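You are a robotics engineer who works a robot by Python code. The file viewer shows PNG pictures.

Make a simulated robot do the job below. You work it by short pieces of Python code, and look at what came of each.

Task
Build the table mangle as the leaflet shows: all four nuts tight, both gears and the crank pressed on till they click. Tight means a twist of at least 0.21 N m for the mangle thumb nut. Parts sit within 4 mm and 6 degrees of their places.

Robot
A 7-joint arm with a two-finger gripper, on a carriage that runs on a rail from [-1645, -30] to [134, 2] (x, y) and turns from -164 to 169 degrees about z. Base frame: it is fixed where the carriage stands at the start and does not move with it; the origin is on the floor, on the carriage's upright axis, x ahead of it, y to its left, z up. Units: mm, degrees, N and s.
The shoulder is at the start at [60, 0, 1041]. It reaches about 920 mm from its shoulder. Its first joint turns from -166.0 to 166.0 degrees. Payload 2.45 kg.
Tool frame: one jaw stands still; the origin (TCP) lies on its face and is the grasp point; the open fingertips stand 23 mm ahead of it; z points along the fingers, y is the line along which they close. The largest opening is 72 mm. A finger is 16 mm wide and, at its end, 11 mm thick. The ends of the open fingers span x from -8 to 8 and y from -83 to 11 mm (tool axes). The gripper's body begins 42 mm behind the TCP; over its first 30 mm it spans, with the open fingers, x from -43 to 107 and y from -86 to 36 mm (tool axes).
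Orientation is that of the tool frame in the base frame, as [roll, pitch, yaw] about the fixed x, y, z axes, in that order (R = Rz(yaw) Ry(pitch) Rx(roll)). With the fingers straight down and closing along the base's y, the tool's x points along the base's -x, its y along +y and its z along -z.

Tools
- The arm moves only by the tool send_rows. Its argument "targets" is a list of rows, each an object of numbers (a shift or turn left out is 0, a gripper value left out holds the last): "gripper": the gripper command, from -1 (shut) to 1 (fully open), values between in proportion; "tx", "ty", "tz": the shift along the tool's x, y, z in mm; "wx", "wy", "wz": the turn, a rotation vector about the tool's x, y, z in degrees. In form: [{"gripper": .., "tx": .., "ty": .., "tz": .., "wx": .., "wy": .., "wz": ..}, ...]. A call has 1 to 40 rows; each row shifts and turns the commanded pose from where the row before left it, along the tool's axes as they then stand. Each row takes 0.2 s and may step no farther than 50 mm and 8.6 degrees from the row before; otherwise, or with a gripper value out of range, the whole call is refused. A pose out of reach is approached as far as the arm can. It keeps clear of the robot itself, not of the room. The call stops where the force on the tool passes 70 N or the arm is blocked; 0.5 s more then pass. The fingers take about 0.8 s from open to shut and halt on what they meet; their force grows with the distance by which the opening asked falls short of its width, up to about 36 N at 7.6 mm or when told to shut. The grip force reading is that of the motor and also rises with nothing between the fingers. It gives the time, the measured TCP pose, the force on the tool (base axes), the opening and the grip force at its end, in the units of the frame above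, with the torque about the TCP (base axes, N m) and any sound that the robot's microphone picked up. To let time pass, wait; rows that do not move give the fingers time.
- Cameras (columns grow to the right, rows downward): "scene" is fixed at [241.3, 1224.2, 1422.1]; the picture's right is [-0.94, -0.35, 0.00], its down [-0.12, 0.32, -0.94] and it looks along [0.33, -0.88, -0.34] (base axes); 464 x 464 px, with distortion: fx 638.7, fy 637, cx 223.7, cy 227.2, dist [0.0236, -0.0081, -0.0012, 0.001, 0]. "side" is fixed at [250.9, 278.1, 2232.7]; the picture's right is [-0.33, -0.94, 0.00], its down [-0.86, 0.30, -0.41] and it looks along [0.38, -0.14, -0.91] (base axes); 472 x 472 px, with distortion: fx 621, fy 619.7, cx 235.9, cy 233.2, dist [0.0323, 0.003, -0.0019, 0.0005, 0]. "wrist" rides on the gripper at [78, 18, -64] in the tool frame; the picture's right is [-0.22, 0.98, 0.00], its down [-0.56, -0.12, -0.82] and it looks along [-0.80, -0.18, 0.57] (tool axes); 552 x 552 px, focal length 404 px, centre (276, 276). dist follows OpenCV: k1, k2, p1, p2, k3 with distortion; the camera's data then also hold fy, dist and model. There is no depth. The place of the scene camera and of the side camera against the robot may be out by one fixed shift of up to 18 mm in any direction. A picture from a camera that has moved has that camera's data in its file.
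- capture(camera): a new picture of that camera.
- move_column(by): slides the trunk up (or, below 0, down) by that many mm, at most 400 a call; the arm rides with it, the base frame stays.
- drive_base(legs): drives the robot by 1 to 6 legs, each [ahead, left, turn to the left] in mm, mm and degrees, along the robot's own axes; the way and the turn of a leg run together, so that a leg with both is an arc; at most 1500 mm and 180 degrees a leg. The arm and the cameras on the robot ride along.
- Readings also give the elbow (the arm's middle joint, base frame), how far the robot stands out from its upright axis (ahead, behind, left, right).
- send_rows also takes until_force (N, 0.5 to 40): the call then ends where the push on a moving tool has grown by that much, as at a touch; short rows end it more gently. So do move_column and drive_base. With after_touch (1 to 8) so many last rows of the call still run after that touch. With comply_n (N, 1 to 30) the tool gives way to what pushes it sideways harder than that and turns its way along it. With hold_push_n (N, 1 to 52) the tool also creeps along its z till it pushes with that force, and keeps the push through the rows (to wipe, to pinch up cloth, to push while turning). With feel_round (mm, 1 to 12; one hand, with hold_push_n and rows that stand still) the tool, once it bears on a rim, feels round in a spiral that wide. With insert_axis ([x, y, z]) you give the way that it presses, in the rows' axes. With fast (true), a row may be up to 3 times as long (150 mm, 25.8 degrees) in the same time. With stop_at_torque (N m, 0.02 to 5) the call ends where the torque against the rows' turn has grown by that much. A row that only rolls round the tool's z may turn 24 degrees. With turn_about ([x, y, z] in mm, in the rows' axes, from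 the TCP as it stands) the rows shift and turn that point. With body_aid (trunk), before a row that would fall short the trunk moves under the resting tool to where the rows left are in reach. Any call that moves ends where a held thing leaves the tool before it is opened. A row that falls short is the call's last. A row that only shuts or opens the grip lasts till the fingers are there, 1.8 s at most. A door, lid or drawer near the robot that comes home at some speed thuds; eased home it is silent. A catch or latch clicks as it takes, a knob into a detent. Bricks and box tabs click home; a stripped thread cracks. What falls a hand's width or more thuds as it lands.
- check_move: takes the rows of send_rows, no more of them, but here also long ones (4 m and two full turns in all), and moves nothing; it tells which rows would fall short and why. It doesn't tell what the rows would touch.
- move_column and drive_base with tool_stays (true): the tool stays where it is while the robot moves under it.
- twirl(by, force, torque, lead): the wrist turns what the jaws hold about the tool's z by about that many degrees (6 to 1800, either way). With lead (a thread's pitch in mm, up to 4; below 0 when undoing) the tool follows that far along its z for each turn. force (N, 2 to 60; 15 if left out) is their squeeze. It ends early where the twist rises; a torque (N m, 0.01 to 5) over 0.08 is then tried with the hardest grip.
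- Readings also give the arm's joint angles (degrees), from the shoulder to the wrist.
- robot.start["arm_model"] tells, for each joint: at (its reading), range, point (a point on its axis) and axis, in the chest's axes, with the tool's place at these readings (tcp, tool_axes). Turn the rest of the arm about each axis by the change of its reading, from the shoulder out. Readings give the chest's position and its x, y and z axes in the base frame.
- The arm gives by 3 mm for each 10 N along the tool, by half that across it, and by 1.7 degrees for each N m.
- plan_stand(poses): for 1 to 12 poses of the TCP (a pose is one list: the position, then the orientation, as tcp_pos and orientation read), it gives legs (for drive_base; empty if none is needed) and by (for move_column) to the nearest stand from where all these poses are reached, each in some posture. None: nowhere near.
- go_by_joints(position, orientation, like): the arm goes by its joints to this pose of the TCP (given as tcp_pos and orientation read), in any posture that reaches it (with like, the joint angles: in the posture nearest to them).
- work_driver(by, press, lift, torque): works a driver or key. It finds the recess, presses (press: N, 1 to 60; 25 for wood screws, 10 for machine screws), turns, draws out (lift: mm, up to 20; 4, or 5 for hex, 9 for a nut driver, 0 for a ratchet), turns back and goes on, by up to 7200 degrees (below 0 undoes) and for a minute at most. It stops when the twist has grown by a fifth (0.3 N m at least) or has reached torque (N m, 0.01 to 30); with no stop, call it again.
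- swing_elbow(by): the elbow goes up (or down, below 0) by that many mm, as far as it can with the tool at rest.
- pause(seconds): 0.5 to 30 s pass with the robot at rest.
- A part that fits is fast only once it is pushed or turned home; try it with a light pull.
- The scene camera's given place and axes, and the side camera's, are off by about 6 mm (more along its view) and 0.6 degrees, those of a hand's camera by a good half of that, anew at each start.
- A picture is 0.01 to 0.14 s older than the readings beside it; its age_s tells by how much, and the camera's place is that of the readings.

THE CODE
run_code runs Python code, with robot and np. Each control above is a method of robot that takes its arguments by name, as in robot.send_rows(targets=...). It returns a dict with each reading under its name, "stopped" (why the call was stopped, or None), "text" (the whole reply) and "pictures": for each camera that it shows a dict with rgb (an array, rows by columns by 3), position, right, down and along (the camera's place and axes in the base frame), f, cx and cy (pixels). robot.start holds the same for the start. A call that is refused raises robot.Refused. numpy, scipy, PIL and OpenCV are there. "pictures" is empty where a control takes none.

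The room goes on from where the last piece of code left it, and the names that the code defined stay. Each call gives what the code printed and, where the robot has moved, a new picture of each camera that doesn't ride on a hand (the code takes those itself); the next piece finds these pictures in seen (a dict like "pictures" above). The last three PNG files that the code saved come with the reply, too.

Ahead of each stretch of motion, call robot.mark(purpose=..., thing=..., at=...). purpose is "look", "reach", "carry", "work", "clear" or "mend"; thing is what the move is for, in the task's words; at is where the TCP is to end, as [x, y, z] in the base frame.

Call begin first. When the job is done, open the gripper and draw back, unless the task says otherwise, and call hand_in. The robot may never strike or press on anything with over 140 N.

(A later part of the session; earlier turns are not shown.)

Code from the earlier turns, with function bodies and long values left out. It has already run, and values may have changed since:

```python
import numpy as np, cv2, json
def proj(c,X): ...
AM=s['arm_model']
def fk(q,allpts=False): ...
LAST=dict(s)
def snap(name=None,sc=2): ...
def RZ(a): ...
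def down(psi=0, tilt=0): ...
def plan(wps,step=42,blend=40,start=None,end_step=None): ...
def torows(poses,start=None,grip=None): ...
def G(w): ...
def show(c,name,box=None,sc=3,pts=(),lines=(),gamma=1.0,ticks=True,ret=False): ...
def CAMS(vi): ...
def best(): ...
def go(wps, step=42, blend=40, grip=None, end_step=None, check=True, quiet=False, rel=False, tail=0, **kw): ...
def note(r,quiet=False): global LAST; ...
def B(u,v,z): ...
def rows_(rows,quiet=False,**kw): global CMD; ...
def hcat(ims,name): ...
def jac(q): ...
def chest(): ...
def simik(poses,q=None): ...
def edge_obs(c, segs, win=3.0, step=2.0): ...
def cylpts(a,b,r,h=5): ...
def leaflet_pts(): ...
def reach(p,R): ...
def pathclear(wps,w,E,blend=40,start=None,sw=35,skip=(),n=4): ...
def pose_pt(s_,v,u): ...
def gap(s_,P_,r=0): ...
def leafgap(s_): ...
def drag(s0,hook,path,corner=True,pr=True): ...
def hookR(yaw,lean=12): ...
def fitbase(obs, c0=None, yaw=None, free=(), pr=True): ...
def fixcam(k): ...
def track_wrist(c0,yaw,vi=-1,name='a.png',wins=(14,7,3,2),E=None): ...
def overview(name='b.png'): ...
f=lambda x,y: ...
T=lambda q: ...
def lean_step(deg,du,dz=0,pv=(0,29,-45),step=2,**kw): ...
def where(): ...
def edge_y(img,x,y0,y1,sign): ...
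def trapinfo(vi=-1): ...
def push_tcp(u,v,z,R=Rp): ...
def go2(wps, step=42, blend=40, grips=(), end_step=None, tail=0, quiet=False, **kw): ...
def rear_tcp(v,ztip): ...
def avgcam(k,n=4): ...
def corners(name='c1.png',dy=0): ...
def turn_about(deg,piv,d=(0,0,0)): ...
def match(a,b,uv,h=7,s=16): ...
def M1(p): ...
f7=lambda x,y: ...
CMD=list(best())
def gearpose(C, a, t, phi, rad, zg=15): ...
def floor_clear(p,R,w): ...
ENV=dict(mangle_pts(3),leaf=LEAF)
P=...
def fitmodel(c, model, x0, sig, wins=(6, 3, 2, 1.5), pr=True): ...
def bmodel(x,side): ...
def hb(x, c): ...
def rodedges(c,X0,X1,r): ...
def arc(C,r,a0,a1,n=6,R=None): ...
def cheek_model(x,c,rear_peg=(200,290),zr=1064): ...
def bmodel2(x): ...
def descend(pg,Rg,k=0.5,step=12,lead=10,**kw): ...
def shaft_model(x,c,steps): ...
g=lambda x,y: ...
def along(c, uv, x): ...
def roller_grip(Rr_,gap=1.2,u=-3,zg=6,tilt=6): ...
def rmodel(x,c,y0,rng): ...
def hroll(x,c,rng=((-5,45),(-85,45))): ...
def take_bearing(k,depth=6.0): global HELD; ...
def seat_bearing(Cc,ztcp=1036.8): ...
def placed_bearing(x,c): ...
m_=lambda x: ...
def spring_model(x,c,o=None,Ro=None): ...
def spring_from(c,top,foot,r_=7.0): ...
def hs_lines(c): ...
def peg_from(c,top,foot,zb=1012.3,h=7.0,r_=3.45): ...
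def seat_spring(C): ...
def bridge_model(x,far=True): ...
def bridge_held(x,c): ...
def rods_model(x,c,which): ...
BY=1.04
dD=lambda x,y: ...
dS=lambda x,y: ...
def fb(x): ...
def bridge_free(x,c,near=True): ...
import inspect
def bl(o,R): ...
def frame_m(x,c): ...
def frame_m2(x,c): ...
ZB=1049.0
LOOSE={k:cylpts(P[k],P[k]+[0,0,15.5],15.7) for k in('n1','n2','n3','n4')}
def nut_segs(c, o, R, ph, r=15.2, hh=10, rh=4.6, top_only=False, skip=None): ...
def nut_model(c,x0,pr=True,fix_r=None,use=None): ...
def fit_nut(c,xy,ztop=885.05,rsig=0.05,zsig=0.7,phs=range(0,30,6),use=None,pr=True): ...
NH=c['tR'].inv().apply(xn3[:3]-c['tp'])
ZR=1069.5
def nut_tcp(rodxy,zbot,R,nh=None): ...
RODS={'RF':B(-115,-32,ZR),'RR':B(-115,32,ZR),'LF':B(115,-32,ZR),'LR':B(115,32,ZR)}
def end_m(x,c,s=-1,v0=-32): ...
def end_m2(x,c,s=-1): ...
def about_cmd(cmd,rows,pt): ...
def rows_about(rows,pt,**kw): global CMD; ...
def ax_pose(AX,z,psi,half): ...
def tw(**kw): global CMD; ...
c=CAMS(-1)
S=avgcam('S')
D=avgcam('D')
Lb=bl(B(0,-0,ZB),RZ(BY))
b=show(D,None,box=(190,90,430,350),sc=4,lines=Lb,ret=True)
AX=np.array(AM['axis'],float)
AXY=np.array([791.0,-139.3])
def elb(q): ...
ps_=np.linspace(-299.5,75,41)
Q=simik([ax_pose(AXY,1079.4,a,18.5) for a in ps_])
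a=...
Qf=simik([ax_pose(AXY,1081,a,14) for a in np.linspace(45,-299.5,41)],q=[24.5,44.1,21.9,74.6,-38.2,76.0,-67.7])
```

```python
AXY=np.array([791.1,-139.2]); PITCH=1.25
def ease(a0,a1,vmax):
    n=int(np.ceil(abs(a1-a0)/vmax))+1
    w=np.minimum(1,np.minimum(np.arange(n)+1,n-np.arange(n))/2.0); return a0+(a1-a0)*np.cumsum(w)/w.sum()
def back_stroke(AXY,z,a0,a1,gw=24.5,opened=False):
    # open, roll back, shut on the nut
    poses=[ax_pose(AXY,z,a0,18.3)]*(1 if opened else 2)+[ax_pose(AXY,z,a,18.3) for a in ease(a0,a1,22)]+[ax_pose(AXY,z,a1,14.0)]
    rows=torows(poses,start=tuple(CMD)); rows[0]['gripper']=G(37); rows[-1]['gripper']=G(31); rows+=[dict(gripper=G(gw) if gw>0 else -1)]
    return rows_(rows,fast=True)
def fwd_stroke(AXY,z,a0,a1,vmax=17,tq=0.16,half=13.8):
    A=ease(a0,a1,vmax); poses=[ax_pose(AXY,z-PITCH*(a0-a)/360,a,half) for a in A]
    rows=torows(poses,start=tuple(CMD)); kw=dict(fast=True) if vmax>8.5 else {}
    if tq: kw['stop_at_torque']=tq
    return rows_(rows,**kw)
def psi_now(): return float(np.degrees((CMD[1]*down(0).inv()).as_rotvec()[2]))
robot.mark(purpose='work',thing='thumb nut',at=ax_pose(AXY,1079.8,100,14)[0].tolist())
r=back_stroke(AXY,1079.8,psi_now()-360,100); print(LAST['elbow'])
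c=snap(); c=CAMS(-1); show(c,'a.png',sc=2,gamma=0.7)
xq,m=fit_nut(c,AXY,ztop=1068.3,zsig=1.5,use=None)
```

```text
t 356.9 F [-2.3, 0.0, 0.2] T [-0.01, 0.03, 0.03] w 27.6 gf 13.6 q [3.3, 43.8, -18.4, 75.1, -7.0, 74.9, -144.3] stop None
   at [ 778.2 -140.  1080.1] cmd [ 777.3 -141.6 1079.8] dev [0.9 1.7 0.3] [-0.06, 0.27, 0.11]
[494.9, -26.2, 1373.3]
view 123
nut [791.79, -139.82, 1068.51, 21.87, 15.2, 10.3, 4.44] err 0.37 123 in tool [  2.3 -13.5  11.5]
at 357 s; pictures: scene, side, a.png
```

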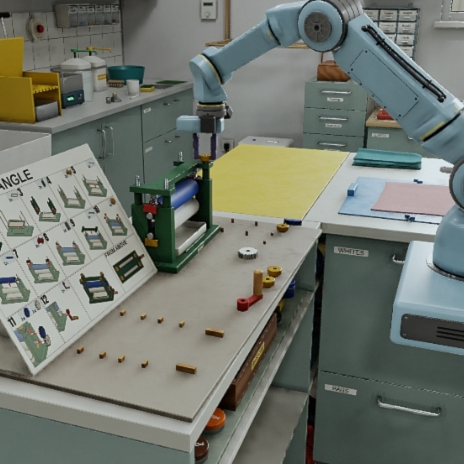

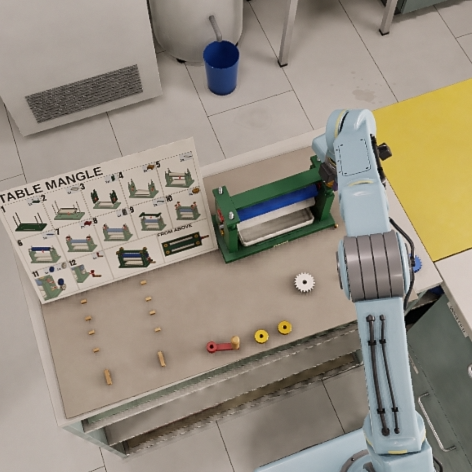

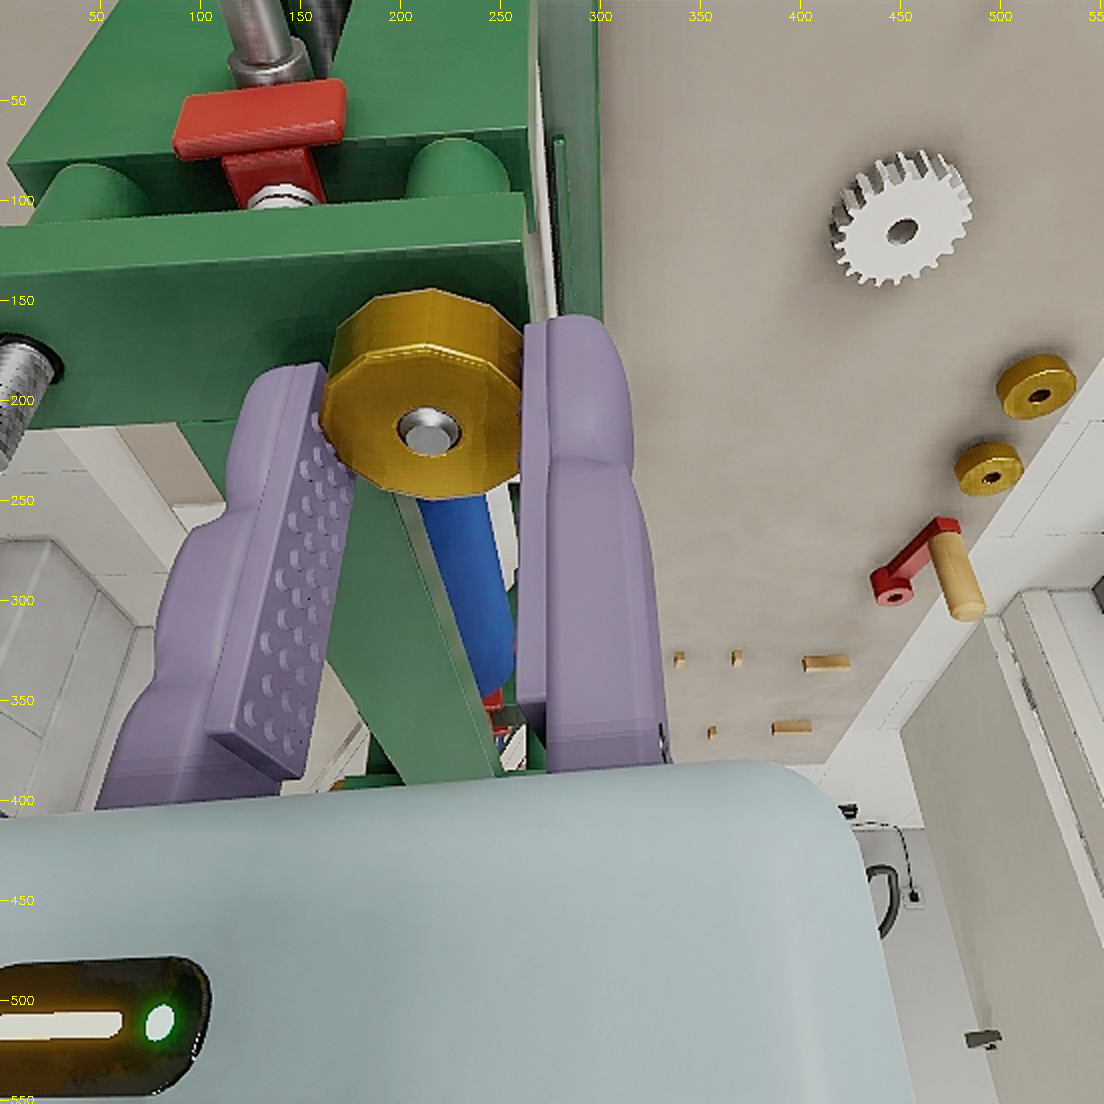

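```python
def fwd_stroke(AXY,nh,a0,a1,vmax=17,tq=0.2):
    nh=np.r_[nh[0],nh[1],0]; c0=CMD[0]+CMD[1].apply(nh); z=CMD[0][2]; A=ease(a0,a1,vmax); poses=[]
    for a in A:
        f=min(1,(a0-a)/70); R=down(a); poses.append((np.r_[(1-f)*c0[:2]+f*AXY,z-PITCH*(a0-a)/360]-R.apply(nh),R))
    rows=torows(poses,start=tuple(CMD)); kw=dict(fast=True) if vmax>8.5 else {}
    if tq: kw['stop_at_torque']=tq
    return rows_(rows,**kw)
def nut_now(zt,pic='a.png'):
    snap(); c=CAMS(-1); xq,m=fit_nut(c,AXY,ztop=zt,zsig=1.5); nh=c['tR'].inv().apply(xq[:3]-c['tp'])
    if pic: show(c,pic,box=(130,90,330,290),sc=4,gamma=0.7)
    return xq,nh
nh=c['tR'].inv().apply(xq[:3]-c['tp'])
robot.mark(purpose='work',thing='thumb nut',at=ax_pose(AXY,1079.1,-100,14)[0].tolist())
r=fwd_stroke(AXY,nh,100,-100); print(LAST['elbow'])
xq,nh=nut_now(1067.8)
```

```text
t 360.0 F [3.2, 0.6, 2.6] T [-0.01, 0.03, 0.0] w 27.0 gf 12.0 q [-15.4, 64.0, -71.0, 67.0, 27.0, 101.9, 23.1] stop None
   at [ 805.  -143.1 1078.9] cmd [ 804.  -143.8 1079.1] dev [ 1.1  0.6 -0.2] [0.12, 0.1, -0.26]
[554.9, 63.9, 1271.8]
view 124
nut [792.03, -138.95, 1066.57, -2.84, 15.19, 10.18, 4.46] err 0.45 118 in tool [  1.8 -13.5  12.4]
at 360 s; pictures: scene, side, a.png
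```

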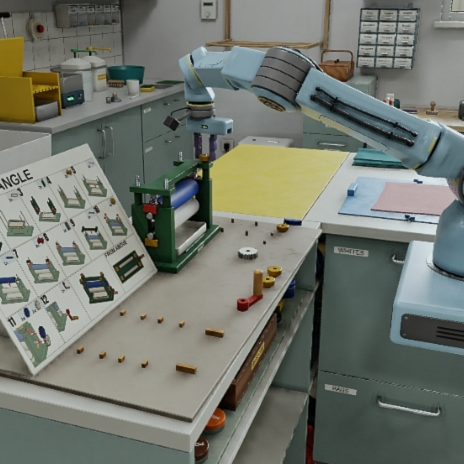

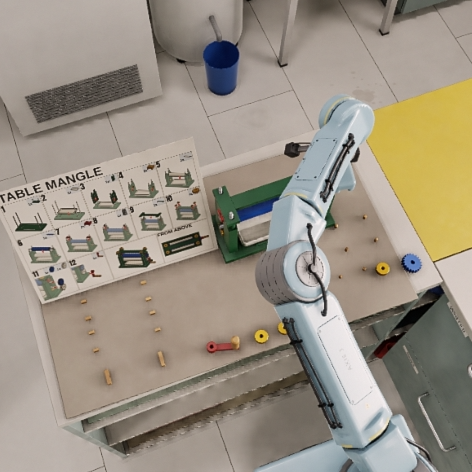

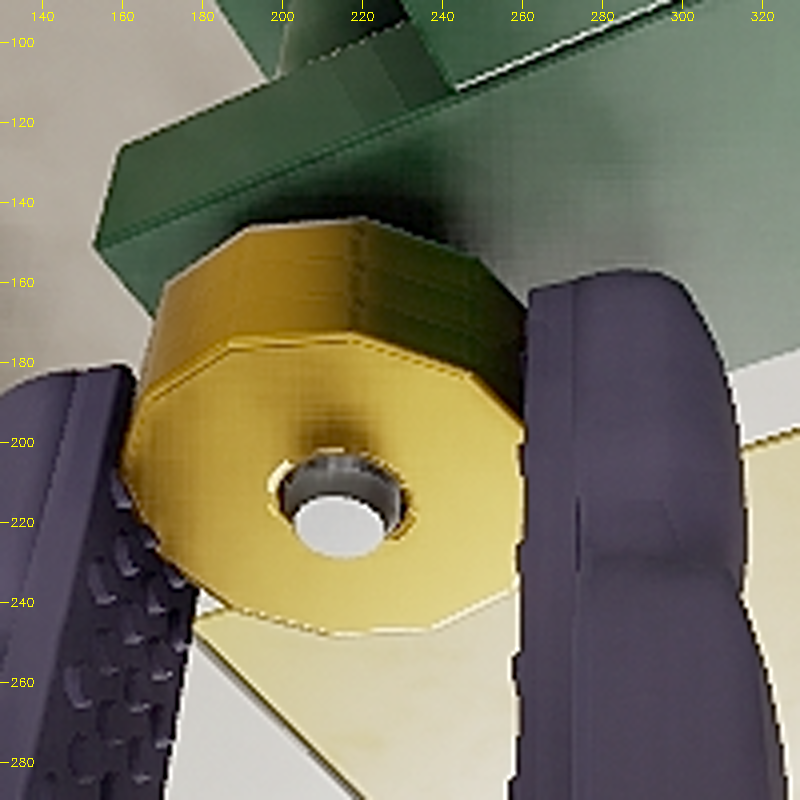

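```python
def standout(vi,zt,pr=True):
    c=CAMS(vi); xq,m=fit_nut(c,AXY,ztop=zt,zsig=1.5,pr=False); best_=None
    for h0 in np.arange(0,6.1,1):
        mm=lambda x:arc(xq[:3]+[x[2],x[3],x[0]],x[1],0,360,12)
        x=fitmodel(c,mm,np.r_[h0,3.2,0,0],[2,.1,.03,.03],wins=(2,1.5,1.5),pr=False); o=edge_obs(c,mm(x),1.5); e=np.mean([abs((proj(c,a[1])[0]-a[3])@a[2]) for a in o])+8/max(1,len(o))
        if best_ is None or e<best_[0]: best_=(e,x,mm)
    if pr: print(vi,'stand-out',best_[1].round(2).tolist(),round(best_[0],2),'phase',round(xq[3]%30,1))
    u=proj(c,xq[:3])[0]
    return best_[1][0],show(c,None,box=(u[0]-25,u[1]-22,u[0]+25,u[1]+28),sc=6,lines=best_[2](best_[1])+arc(xq[:3],4.45,0,360,12),gamma=0.7,ret=True)
hcat([standout(v,z)[1] for v,z in((119,1069.2),(120,1069),(121,1069),(122,1068.3),(123,1068.3),(124,1066.6))],'a.png')
```

```text
119 stand-out [0.42, 3.14, 0.0, -0.0] 0.66 phase 23.8
120 stand-out [0.73, 3.19, -0.0, 0.0] 0.73 phase 20.7
121 stand-out [0.77, 3.15, 0.0, -0.0] 0.68 phase 22.4
122 stand-out [1.94, 3.17, 0.0, -0.0] 0.72 phase 22.0
123 stand-out [1.85, 3.18, -0.0, 0.0] 0.69 phase 21.9
124 stand-out [2.63, 3.15, -0.0, 0.0] 0.5 phase 28.5
at 360 s; pictures: a.png
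```

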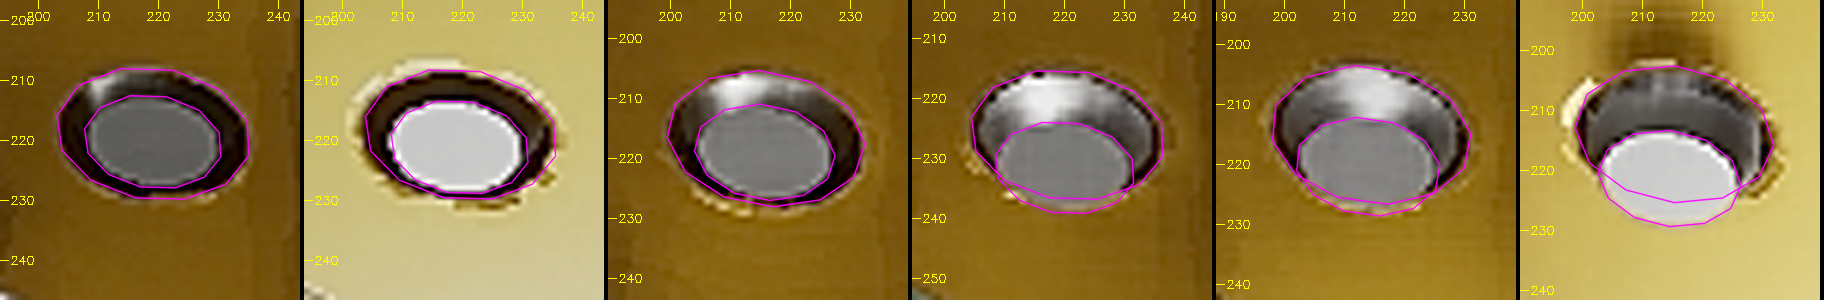

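```python
AXY=np.array([791.5,-139.2]); zt=1066.9
for k in range(3):
    r=back_stroke(AXY+[0,-1.5],zt+11.5,psi_now(),100)
    xq,nh=nut_now(zt,None)
    r=fwd_stroke(AXY,nh,100,-100); zt-=0.7
    xq,nh=nut_now(zt); h,_=standout(-1,zt)
    if r['stopped'] or h>4.4: break
```

```text
t 363.4 F [-3.7, 1.2, 0.6] T [-0.01, -0.02, -0.01] w 29.2 gf 21.0 q [3.4, 43.9, -18.6, 75.3, -6.6, 74.5, -144.6] stop None
   at [ 778.  -142.2 1077.1] cmd [ 777.7 -143.1 1078.4] dev [ 0.3  1.  -1.3] [-0.09, 0.1, 0.18]
view 125
nut [791.96, -140.7, 1067.5, 27.64, 15.2, 10.28, 4.47] err 0.34 122 in tool [  1.  -14.    9.6]
t 366.5 F [1.6, 2.7, 1.7] T [0.02, 0.05, -0.01] w 29.2 gf 20.9 q [-15.4, 64.3, -71.1, 66.8, 27.3, 102.0, 23.0] stop None
   at [ 806.1 -141.7 1077. ] cmd [ 805.1 -142.6 1077.7] dev [ 1.   1.  -0.7] [0.09, 0.07, -0.24]
view 126
nut [791.94, -138.57, 1066.46, 7.37, 15.2, 10.29, 4.44] err 0.39 113 in tool [  0.5 -14.5  10.5]
-1 stand-out [3.28, 3.16, 0.0, -0.0] 0.5 phase 7.4
t 369.9 F [1.1, -0.7, 0.5] T [0.01, -0.05, 0.0] w 27.9 gf 17.7 q [3.9, 44.0, -17.9, 75.1, -7.2, 74.7, -144.2] stop None
   at [ 778.5 -143.5 1075.9] cmd [ 777.7 -143.1 1077.7] dev [ 0.8 -0.4 -1.8] [-0.04, 0.28, 0.06]
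view 127
nut [791.79, -141.08, 1066.57, 8.84, 15.2, 10.38, 4.43] err 0.35 115 in tool [ -0.1 -13.6   9.3]
t 372.9 F [1.4, -1.5, 1.9] T [0.02, 0.02, 0.06] w 27.3 gf 14.2 q [-15.7, 64.4, -71.4, 67.3, 27.6, 102.0, 22.8] stop None
   at [ 805.8 -140.8 1076.5] cmd [ 804.9 -141.5 1077. ] dev [ 1.   0.7 -0.6] [0.25, 0.19, -0.18]
view 128
nut [792.39, -138.89, 1065.78, 11.43, 15.2, 10.25, 4.45] err 0.39 120 in tool [ -0.6 -13.5  10.7]
-1 stand-out [4.08, 3.16, -0.0, 0.0] 0.53 phase 11.4
t 376.2 F [-2.6, 0.1, 0.6] T [-0.03, 0.01, 0.0] w 29.3 gf 20.9 q [3.7, 44.1, -18.2, 75.3, -6.8, 74.5, -144.4] stop None
   at [ 777.  -142.3 1075.1] cmd [ 777.7 -143.1 1077. ] dev [-0.7  0.8 -1.9] [0.04, 0.29, 0.12]
view 129
nut [790.94, -140.07, 1066.42, 13.52, 15.2, 10.32, 4.45] err 0.36 118 in tool [  0.2 -14.1   8.7]
t 378.5 F [-0.5, -1.1, 0.0] T [-0.05, -0.03, -0.19] w 27.3 gf 15.2 q [-12.1, 52.9, -48.9, 71.9, 14.5, 85.3, -49.4] stop stopped in row 8: the torque grew by the amount asked; the commanded pose is now the measured one
   > stopped in row 8: the torque grew by the amount asked; the commanded pose is now the measured one
   (cmd reset to measured)
   at [ 794.2 -125.1 1075.5] cmd [ 794.2 -125.1 1075.5] dev [0. 0. 0.] [0.0, 0.0, 0.0]
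view 130
nut [790.93, -137.91, 1066.05, 10.2, 15.21, 10.33, 4.4] err 0.37 130 in tool [  0.5 -13.2   9.5]
-1 stand-out [4.12, 3.19, -0.0, -0.0] 0.69 phase 10.2
at 378 s; pictures: scene, side, a.png
```

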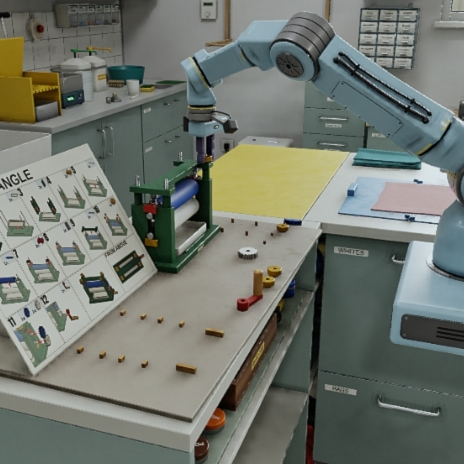

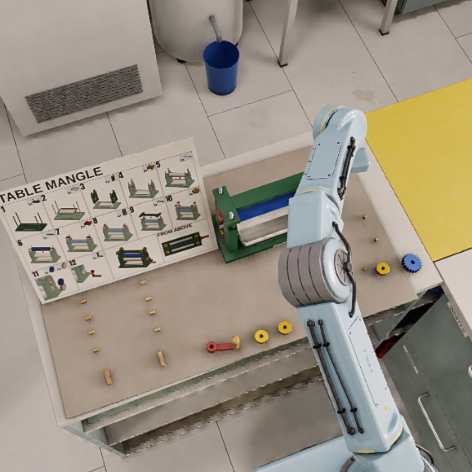

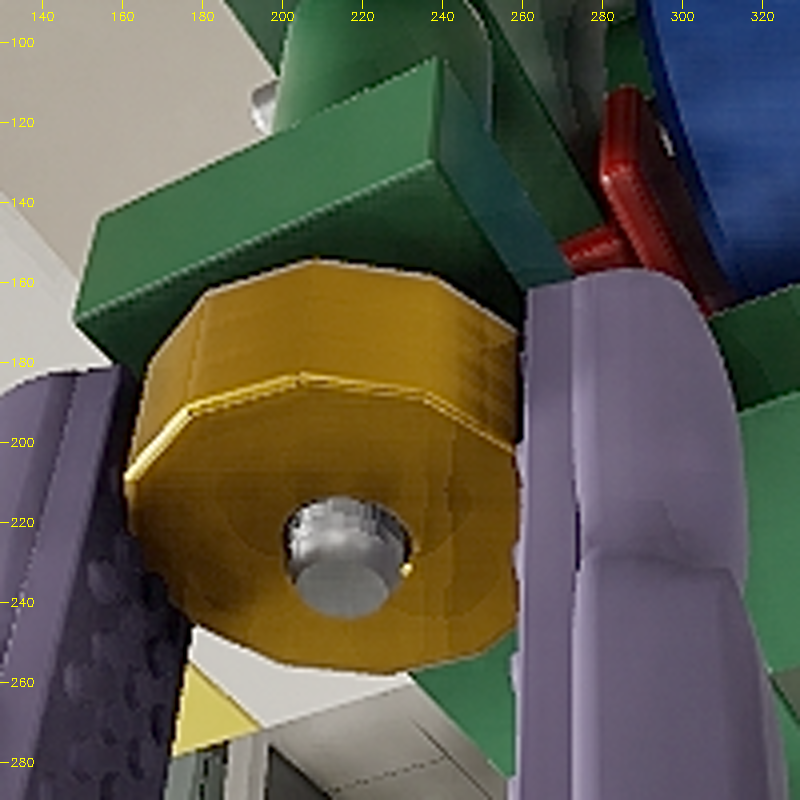

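```python
def twist(r,nh):
    # torque about the nut's axis (base z), + against tightening
    d=CMD[1].apply([nh[0],nh[1],0])/1000; F=np.array(r['contact_force']); return r['ft_torque'][2]-(d[0]*F[1]-d[1]*F[0])
print(psi_now(),twist(LAST,nh))
pt=[nh[0],nh[1],0]
r=rows_about([dict(wz=1.2)]*20,pt,stop_at_torque=round(0.30-twist(LAST,nh),2)); print(psi_now(),twist(r,nh))
xq,nh=nut_now(1066); standout(-1,1066);
```

```text
-12.133027471975625 -0.1871579868652574
t 383.8 F [3.2, 1.9, 0.1] T [-0.05, -0.03, 0.18] w 29.2 gf 21.0 q [-13.5, 55.5, -54.2, 70.5, 18.0, 88.7, -29.5] stop None
   at [ 799.5 -126.6 1075.6] cmd [ 799.1 -127.5 1075.5] dev [0.4 0.9 0.1] [-0.04, -0.1, 0.64]
-36.13302744633181 0.16226636547083687
view 131
nut [790.95, -137.76, 1065.97, 7.38, 15.2, 10.26, 4.44] err 0.31 114 in tool [  0.5 -14.1   9.7]
-1 stand-out [4.13, 3.14, -0.0, -0.0] 0.58 phase 7.4
at 384 s; pictures: scene, side, a.png
```

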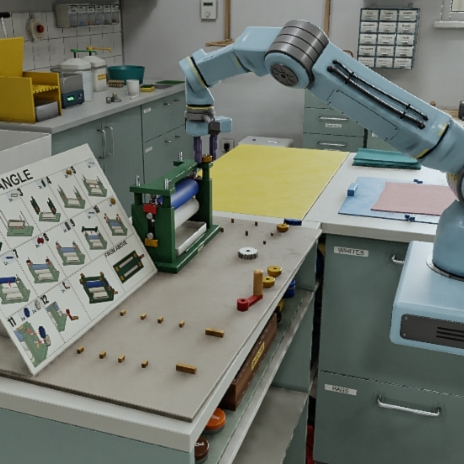

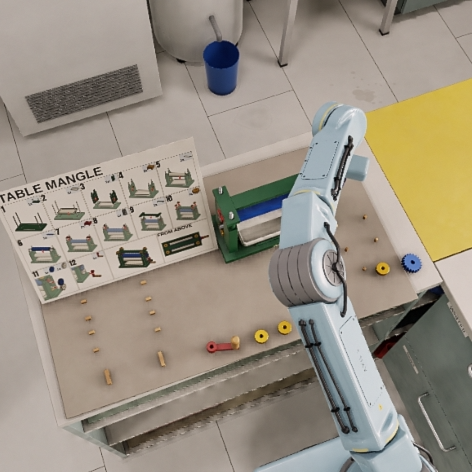

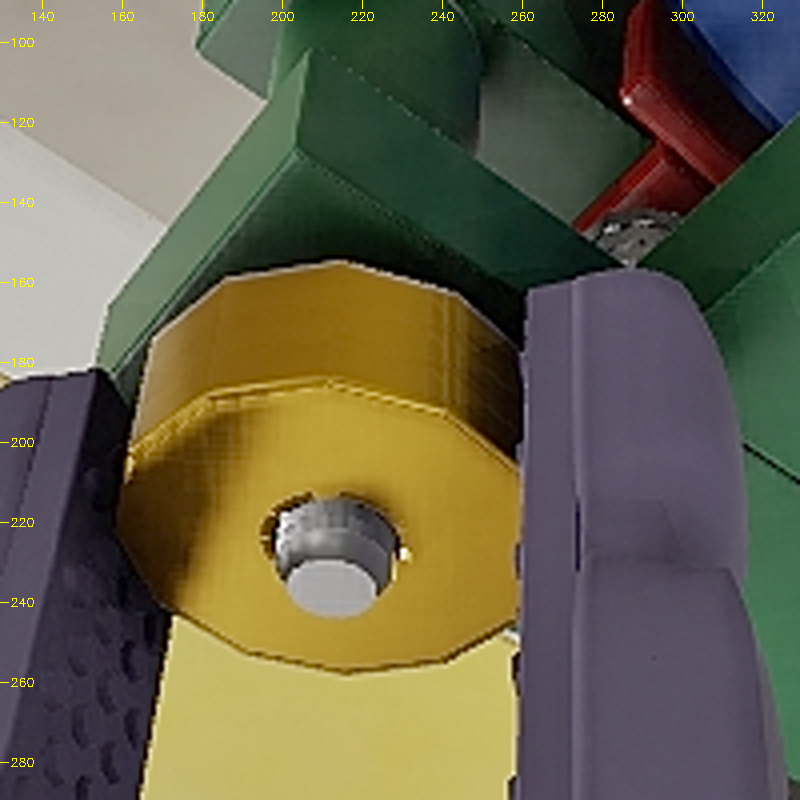

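```python
r=rows_([dict(gripper=-1)]); t0=twist(r,nh); print(t0)
pt=[nh[0],nh[1],0]
r=rows_about([dict(wz=1.5)]*20,pt,stop_at_torque=round(0.32-t0,2)); print(psi_now(),twist(r,nh))
xq,nh=nut_now(1066); standout(-1,1066);
```

```text
t 384.4 F [2.9, 0.0, -0.8] T [-0.07, 0.12, 0.21] w 28.4 gf 35.1 q [-13.6, 55.5, -54.3, 70.5, 18.1, 88.7, -29.3] stop None
   > mean force: [2.71, 1.22, -0.39]
   at [ 799.8 -126.2 1075.7] cmd [ 799.1 -127.5 1075.5] dev [0.6 1.3 0.2] [-0.07, -0.26, 0.46]
0.17786143215540978
t 389.2 F [-1.6, 0.5, -0.3] T [0.14, -0.23, -0.05] w 26.8 gf 35.5 q [-14.8, 59.4, -61.7, 68.7, 22.3, 94.1, -7.7] stop stopped in row 19: the torque grew by the amount asked; the commanded pose is now the measured one
   > stopped in row 19: the torque grew by the amount asked; the commanded pose is now the measured one
   at [ 802.9 -132.2 1075.9] cmd [ 802.9 -132.2 1075.9] dev [0. 0. 0.] [0.0, 0.0, 0.0]
-62.5344062120118 -0.033940576241759265
view 132
nut [791.16, -138.29, 1065.27, 5.03, 15.2, 10.2, 4.43] err 0.41 112 in tool [ -0.  -13.2  10.6]
-1 stand-out [4.49, 3.16, -0.0, -0.0] 0.52 phase 5.0
at 389 s; pictures: scene, side, a.png
```

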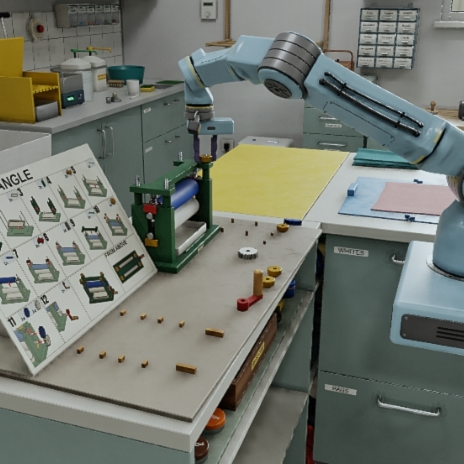

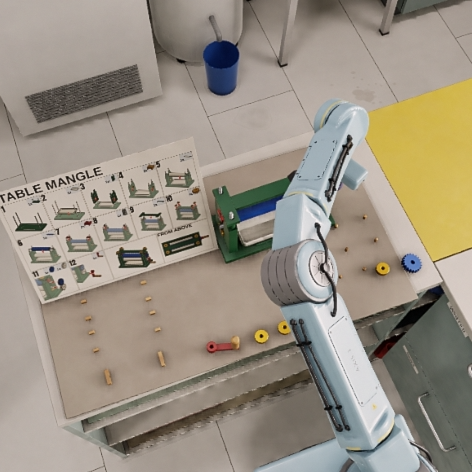

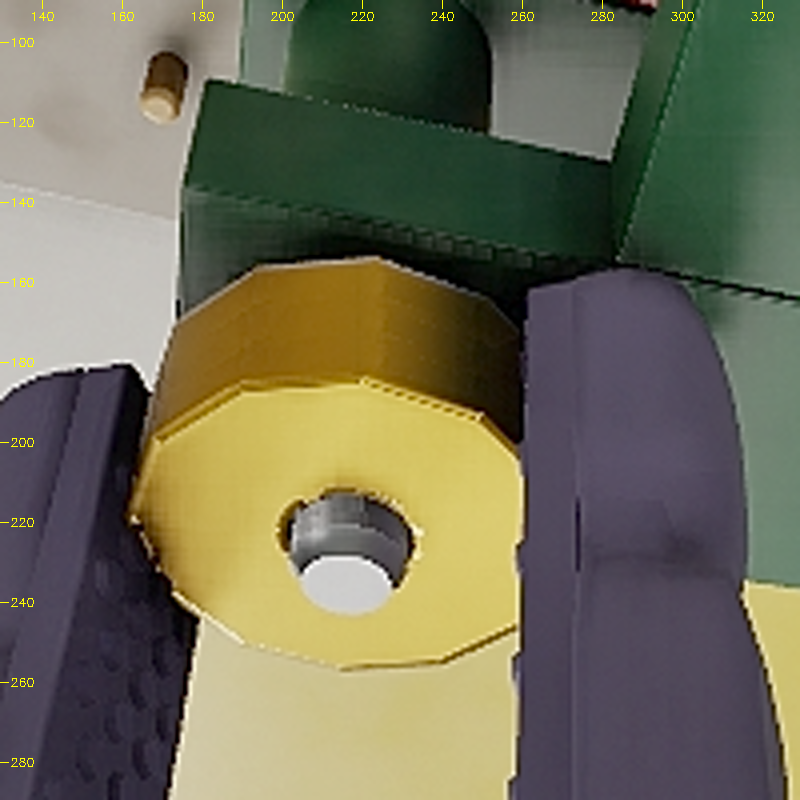

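```python
pt=[nh[0],nh[1],0]
for k in range(4):
    r=rows_about([dict(wz=0.8),dict(wz=0.7),{},{}],pt); t=twist(r,nh); print('psi',round(psi_now(),1),'twist',round(t,3))
    if t>0.29: break
xq,nh=nut_now(1066); standout(-1,1066);
```

```text
t 390.0 F [-2.1, 3.2, -1.0] T [-0.09, 0.12, 0.27] w 26.8 gf 35.6 q [-14.7, 59.4, -61.7, 68.6, 22.3, 94.3, -7.1] stop None
   > mean force: [-1.87, 1.95, -1.83]
   at [ 803.2 -132.5 1076. ] cmd [ 803.1 -132.5 1075.9] dev [ 0.1 -0.1  0.1] [-0.11, 0.02, 0.87]
psi -64.0 twist 0.32
view 133
nut [791.38, -138.46, 1065.42, 5.55, 15.2, 10.18, 4.43] err 0.41 113 in tool [  0.1 -13.2  10.6]
-1 stand-out [4.51, 3.17, -0.0, -0.0] 0.58 phase 5.5
at 390 s; pictures: scene, side, a.png
```

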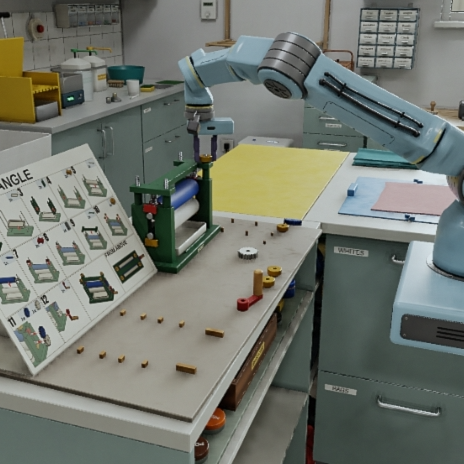

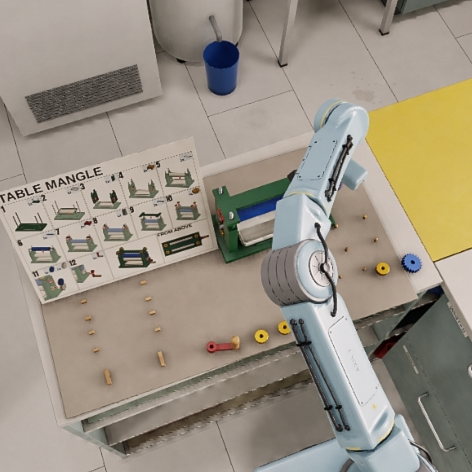

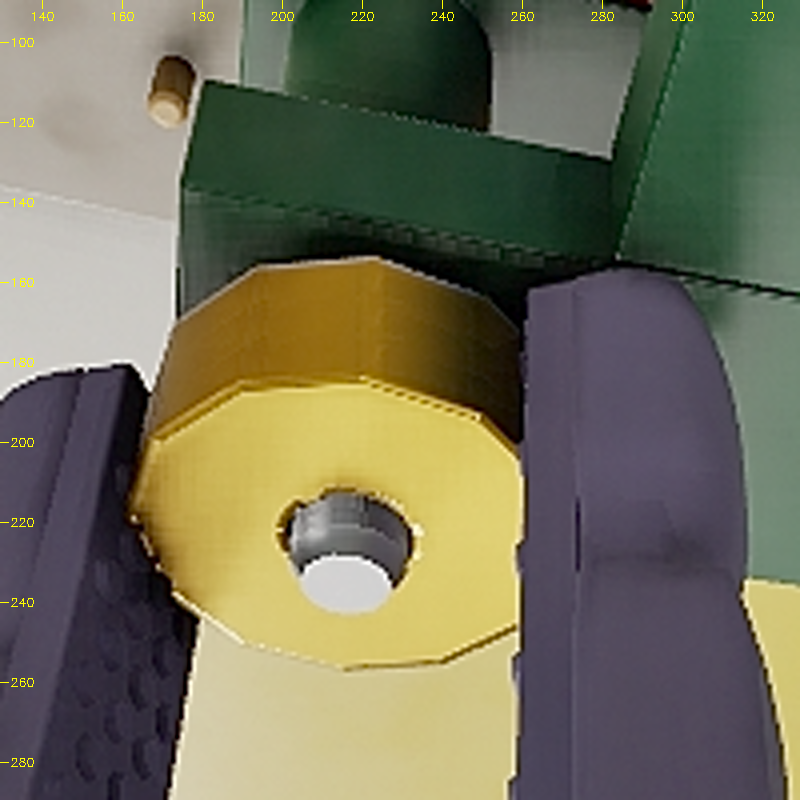

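```python
ENV['nutRF']=cylpts(B(-115,-32,ZB),B(-115,-32,ZB+16),15.3)
GBc=np.array([613,-295,870.]); LOOSE['gb']=cylpts(GBc-[0,0,8],GBc+[0,0,8],25)
LOOSE['pegs']=np.vstack([cylpts([x,y,869.5],[x,y,881],4) for x,y in((760,-166),(696,-165),(760,-241),(695,-240),(638,-126),(637,-186))])
def leave_nut_to(key,psi,via=None,go_=True):
    R1=down(psi); hov=P[key]+[0,0,68]+R1.apply([0,18,0]); p_,R0=CMD; a0=psi_now()
    q0_=p_+R0.apply([0,4,0]); top=np.r_[q0_[:2],1112]
    mid=np.r_[0.45*top[:2]+0.55*hov[:2],1095] if via is None else np.array(via,float)
    wps=[(q0_+[0,0,4],R0),(top,R0),(mid,down(a0+0.6*(psi-a0))),(hov+[0,0,45],R1),(hov,R1)]
    pathclear(wps[1:],44,dict(ENV,**LOOSE),blend=35,n=5,start=wps[0],sw=None)
    Q=simik(plan(wps,42,35)); print(Q[[0,len(Q)//2,-1]].round(0), min(elb(q)[2] for q in Q))
    if not go_: return
    robot.mark(purpose='clear',thing='thumb nut',at=top.tolist())
    rows=torows([(q0_,R0)],start=tuple(CMD)); rows[0]['gripper']=G(44); rows_(rows,True)
    robot.mark(purpose='reach',thing='thumb nut',at=hov.tolist())
    return go(wps,step=44,blend=35)
leave_nut_to('n4',55,go_=False)
```

```text
clear [(2, ('fix', 'nutRF'), np.float64(0.0)), (8, ('fix', 'bridge'), np.float64(0.0)), (11, ('mov', 'nutRF'), np.float64(0.0)), (12, ('mov', 'bridge'), np.float64(0.0)), (14, ('fix', 'rodR'), np.float64(0.0))] reach 658
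[[ -14.   59.  -62.   66.   20.   97.   -6.]
 [ -10.   41.  -47.   90.   11.   74.  -67.]
 [  10.   42.  -23.  113.   22.   35. -119.]] 1301.676982177737
at 390 s; pictures: none, as the robot has not moved
```

```python
r=leave_nut_to('n4',55)
snap(); c=CAMS(-1); xn,m=fit_nut(c,P['n4'][:2]); show(c,'a.png',sc=2,lines=m(xn),gamma=0.8)
S=avgcam('S'); show(S,'b.png',box=(170,140,222,185),sc=18)
```

```text
clear [(2, ('fix', 'nutRF'), np.float64(0.0)), (8, ('fix', 'bridge'), np.float64(0.0)), (11, ('mov', 'nutRF'), np.float64(0.0)), (12, ('mov', 'bridge'), np.float64(0.0)), (14, ('fix', 'rodR'), np.float64(0.0))] reach 658
[[ -14.   59.  -62.   66.   20.   97.   -6.]
 [ -10.   41.  -47.   90.   11.   74.  -67.]
 [  10.   42.  -23.  113.   22.   35. -119.]] 1301.676982177737
t 395.3 F [-0.5, -0.2, 1.1] T [0.0, -0.03, -0.01] w 43.8 gf 0.0 q [10.8, 42.2, -21.8, 113.4, 21.0, 34.9, -118.0] stop None
   at [ 607.2 -210.4  936.7] cmd [ 605.5 -211.3  937.5] dev [ 1.7  0.9 -0.8] [0.15, 0.02, 0.16]
   to aim [ 1.7  0.9 -0.8] [0.15, 0.02, 0.16] rows 20
view 134
nut [620.78, -221.68, 884.93, 18.99, 15.2, 10.07, 4.44] err 0.25 122 in tool [  1.6 -17.7  51.8]
at 395 s; pictures: scene, side, a.png, b.png
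```

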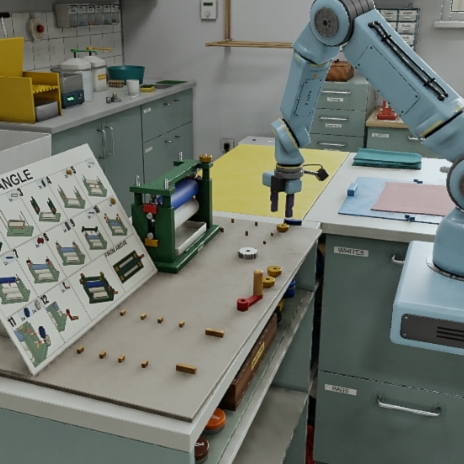

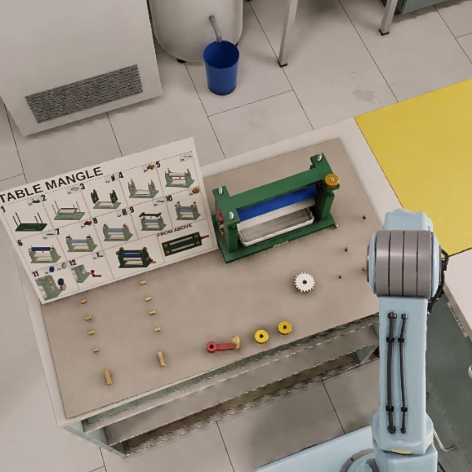

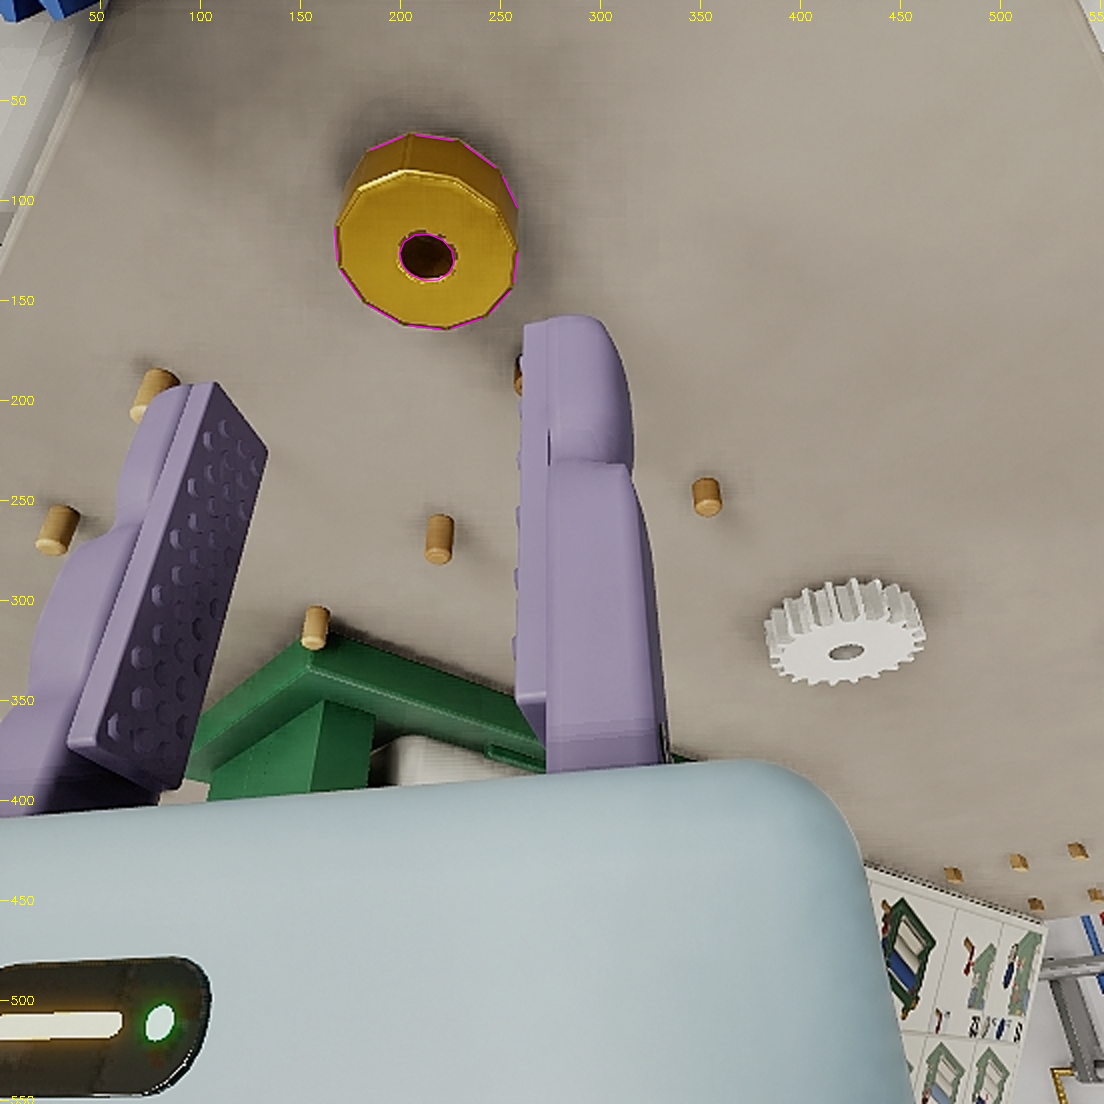

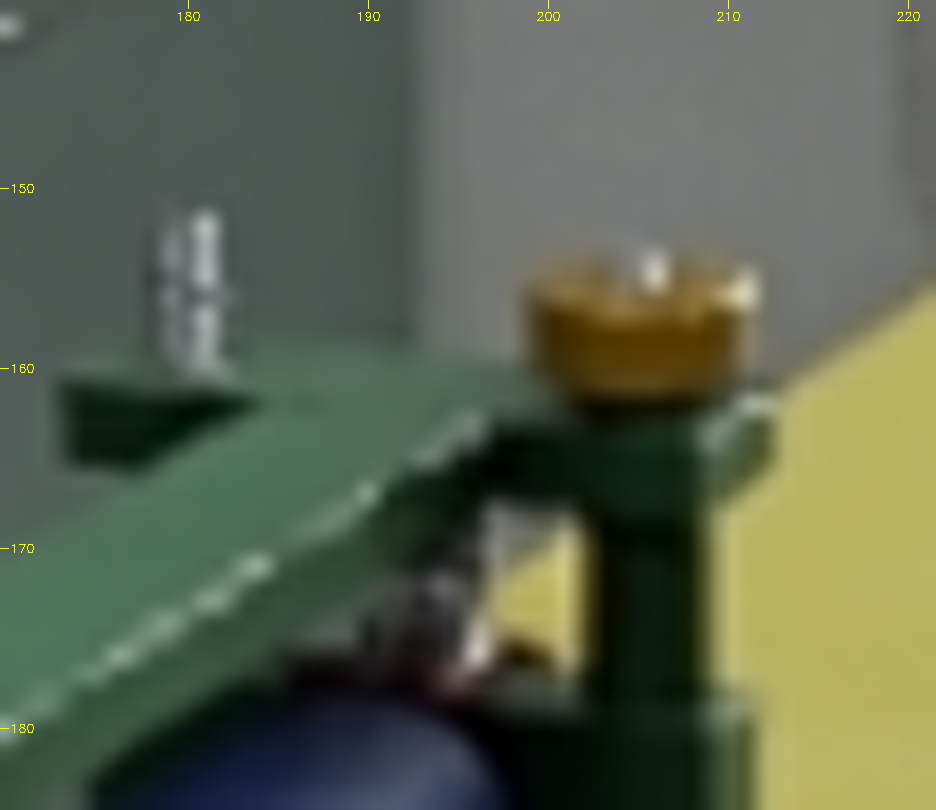

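```python
def take_nut(xn,psi):
    global NH
    R=down(psi); e=best()[0]-CMD[0]; o=np.r_[xn[:2],896.8]-0.6*e*[1,1,0]
    p1=o+R.apply([0,19,0]); p2=o+R.apply([0,14.8,0])
    robot.mark(purpose='reach',thing='thumb nut',at=p2.tolist())
    poses=plan([(p1+[0,0,14],R),(p1,R)],16,6,start=tuple(CMD),end_step=4)+[(p2,R)]
    rows=torows(poses,start=tuple(CMD)); rows[-1]['gripper']=G(35); rows+=[dict(gripper=-1)]
    r=rows_(rows); snap(); c=CAMS(-1)
    x,m=fit_nut(c,c['tp'][:2]+c['tR'].apply([0,-13.5,0])[:2],zsig=1.5); NH=c['tR'].inv().apply(x[:3]-c['tp'])
    show(c,'a.png',box=(110,120,330,300),sc=5,lines=m(x),gamma=0.7); return r
r=take_nut(xn,56.5)
# reach and posture for the strokes on the right rear rod
RODS['RR']=np.r_[AXY+RZ(BY).apply([64,0,0])[:2],ZR]; print(RODS['RR'],B(-115,32,ZR))
ph=nut_tcp(RODS['RR'],ZR+7,down(110)); p0=CMD[0]
wps=[(p0+[0,0,70],CMD[1]),(np.r_[ph[0]-90,ph[1]-45,ph[2]+14],down(100)),(ph+[0,0,14],down(110)),(ph,down(110))]
LOOSE.pop('n4'); pathclear(wps,28,dict(ENV,**LOOSE),blend=45,sw=None)
Q=simik(plan(wps,40,45)); print(Q[-1].round(0))
Q2=simik([ax_pose(RODS['RR'][:2],1080,a,14) for a in np.linspace(110,-115,20)],Q[-1]); print(Q2[[0,10,19]].round(0),[elb(q).round(0) for q in Q2[[0,10,19]]],[reach(*ax_pose(RODS['RR'][:2],1080,a,18.3)) for a in(110,0,-90)])
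```

```text
t 397.0 F [-0.9, -0.1, 1.3] T [-0.02, 0.0, -0.04] w 27.1 gf 35.7 q [13.1, 47.0, -19.1, 112.5, 25.3, 30.2, -121.2] stop None
   at [ 608.6 -214.3  897.7] cmd [ 607.4 -214.   896.8] dev [ 1.2 -0.3  0.9] [0.03, 0.2, 0.33]
view 135
nut [619.93, -221.64, 886.02, 19.62, 15.21, 10.16, 4.43] err 0.26 116 in tool [ -0.1 -13.5  11.6]
[ 855.5 -138.  1069.5] [ 855.3 -137.6 1069.5]
   clear [(16, ('fix', 'rodR'), np.float64(1.0)), (16, ('mov', 'rodR'), np.float64(1.0)), (26, ('fix', 'nutRF'), np.float64(1.0)), (28, ('mov', 'nutRF'), np.float64(0.7))] reach 694
[   7.   53.  -14.   50.  -16.   93. -156.]
[[   7.   54.  -14.   53.  -14.   88. -154.]
 [  -4.   61.  -42.   48.    6.   98.  -48.]
 [  -4.   69.  -66.   40.   22.  111.   47.]] [array([ 534.,  -49., 1315.]), array([ 556.,    0., 1280.]), array([ 575.,   -3., 1234.])] [685, 696, 717]
at 397 s; pictures: scene, side, a.png
```

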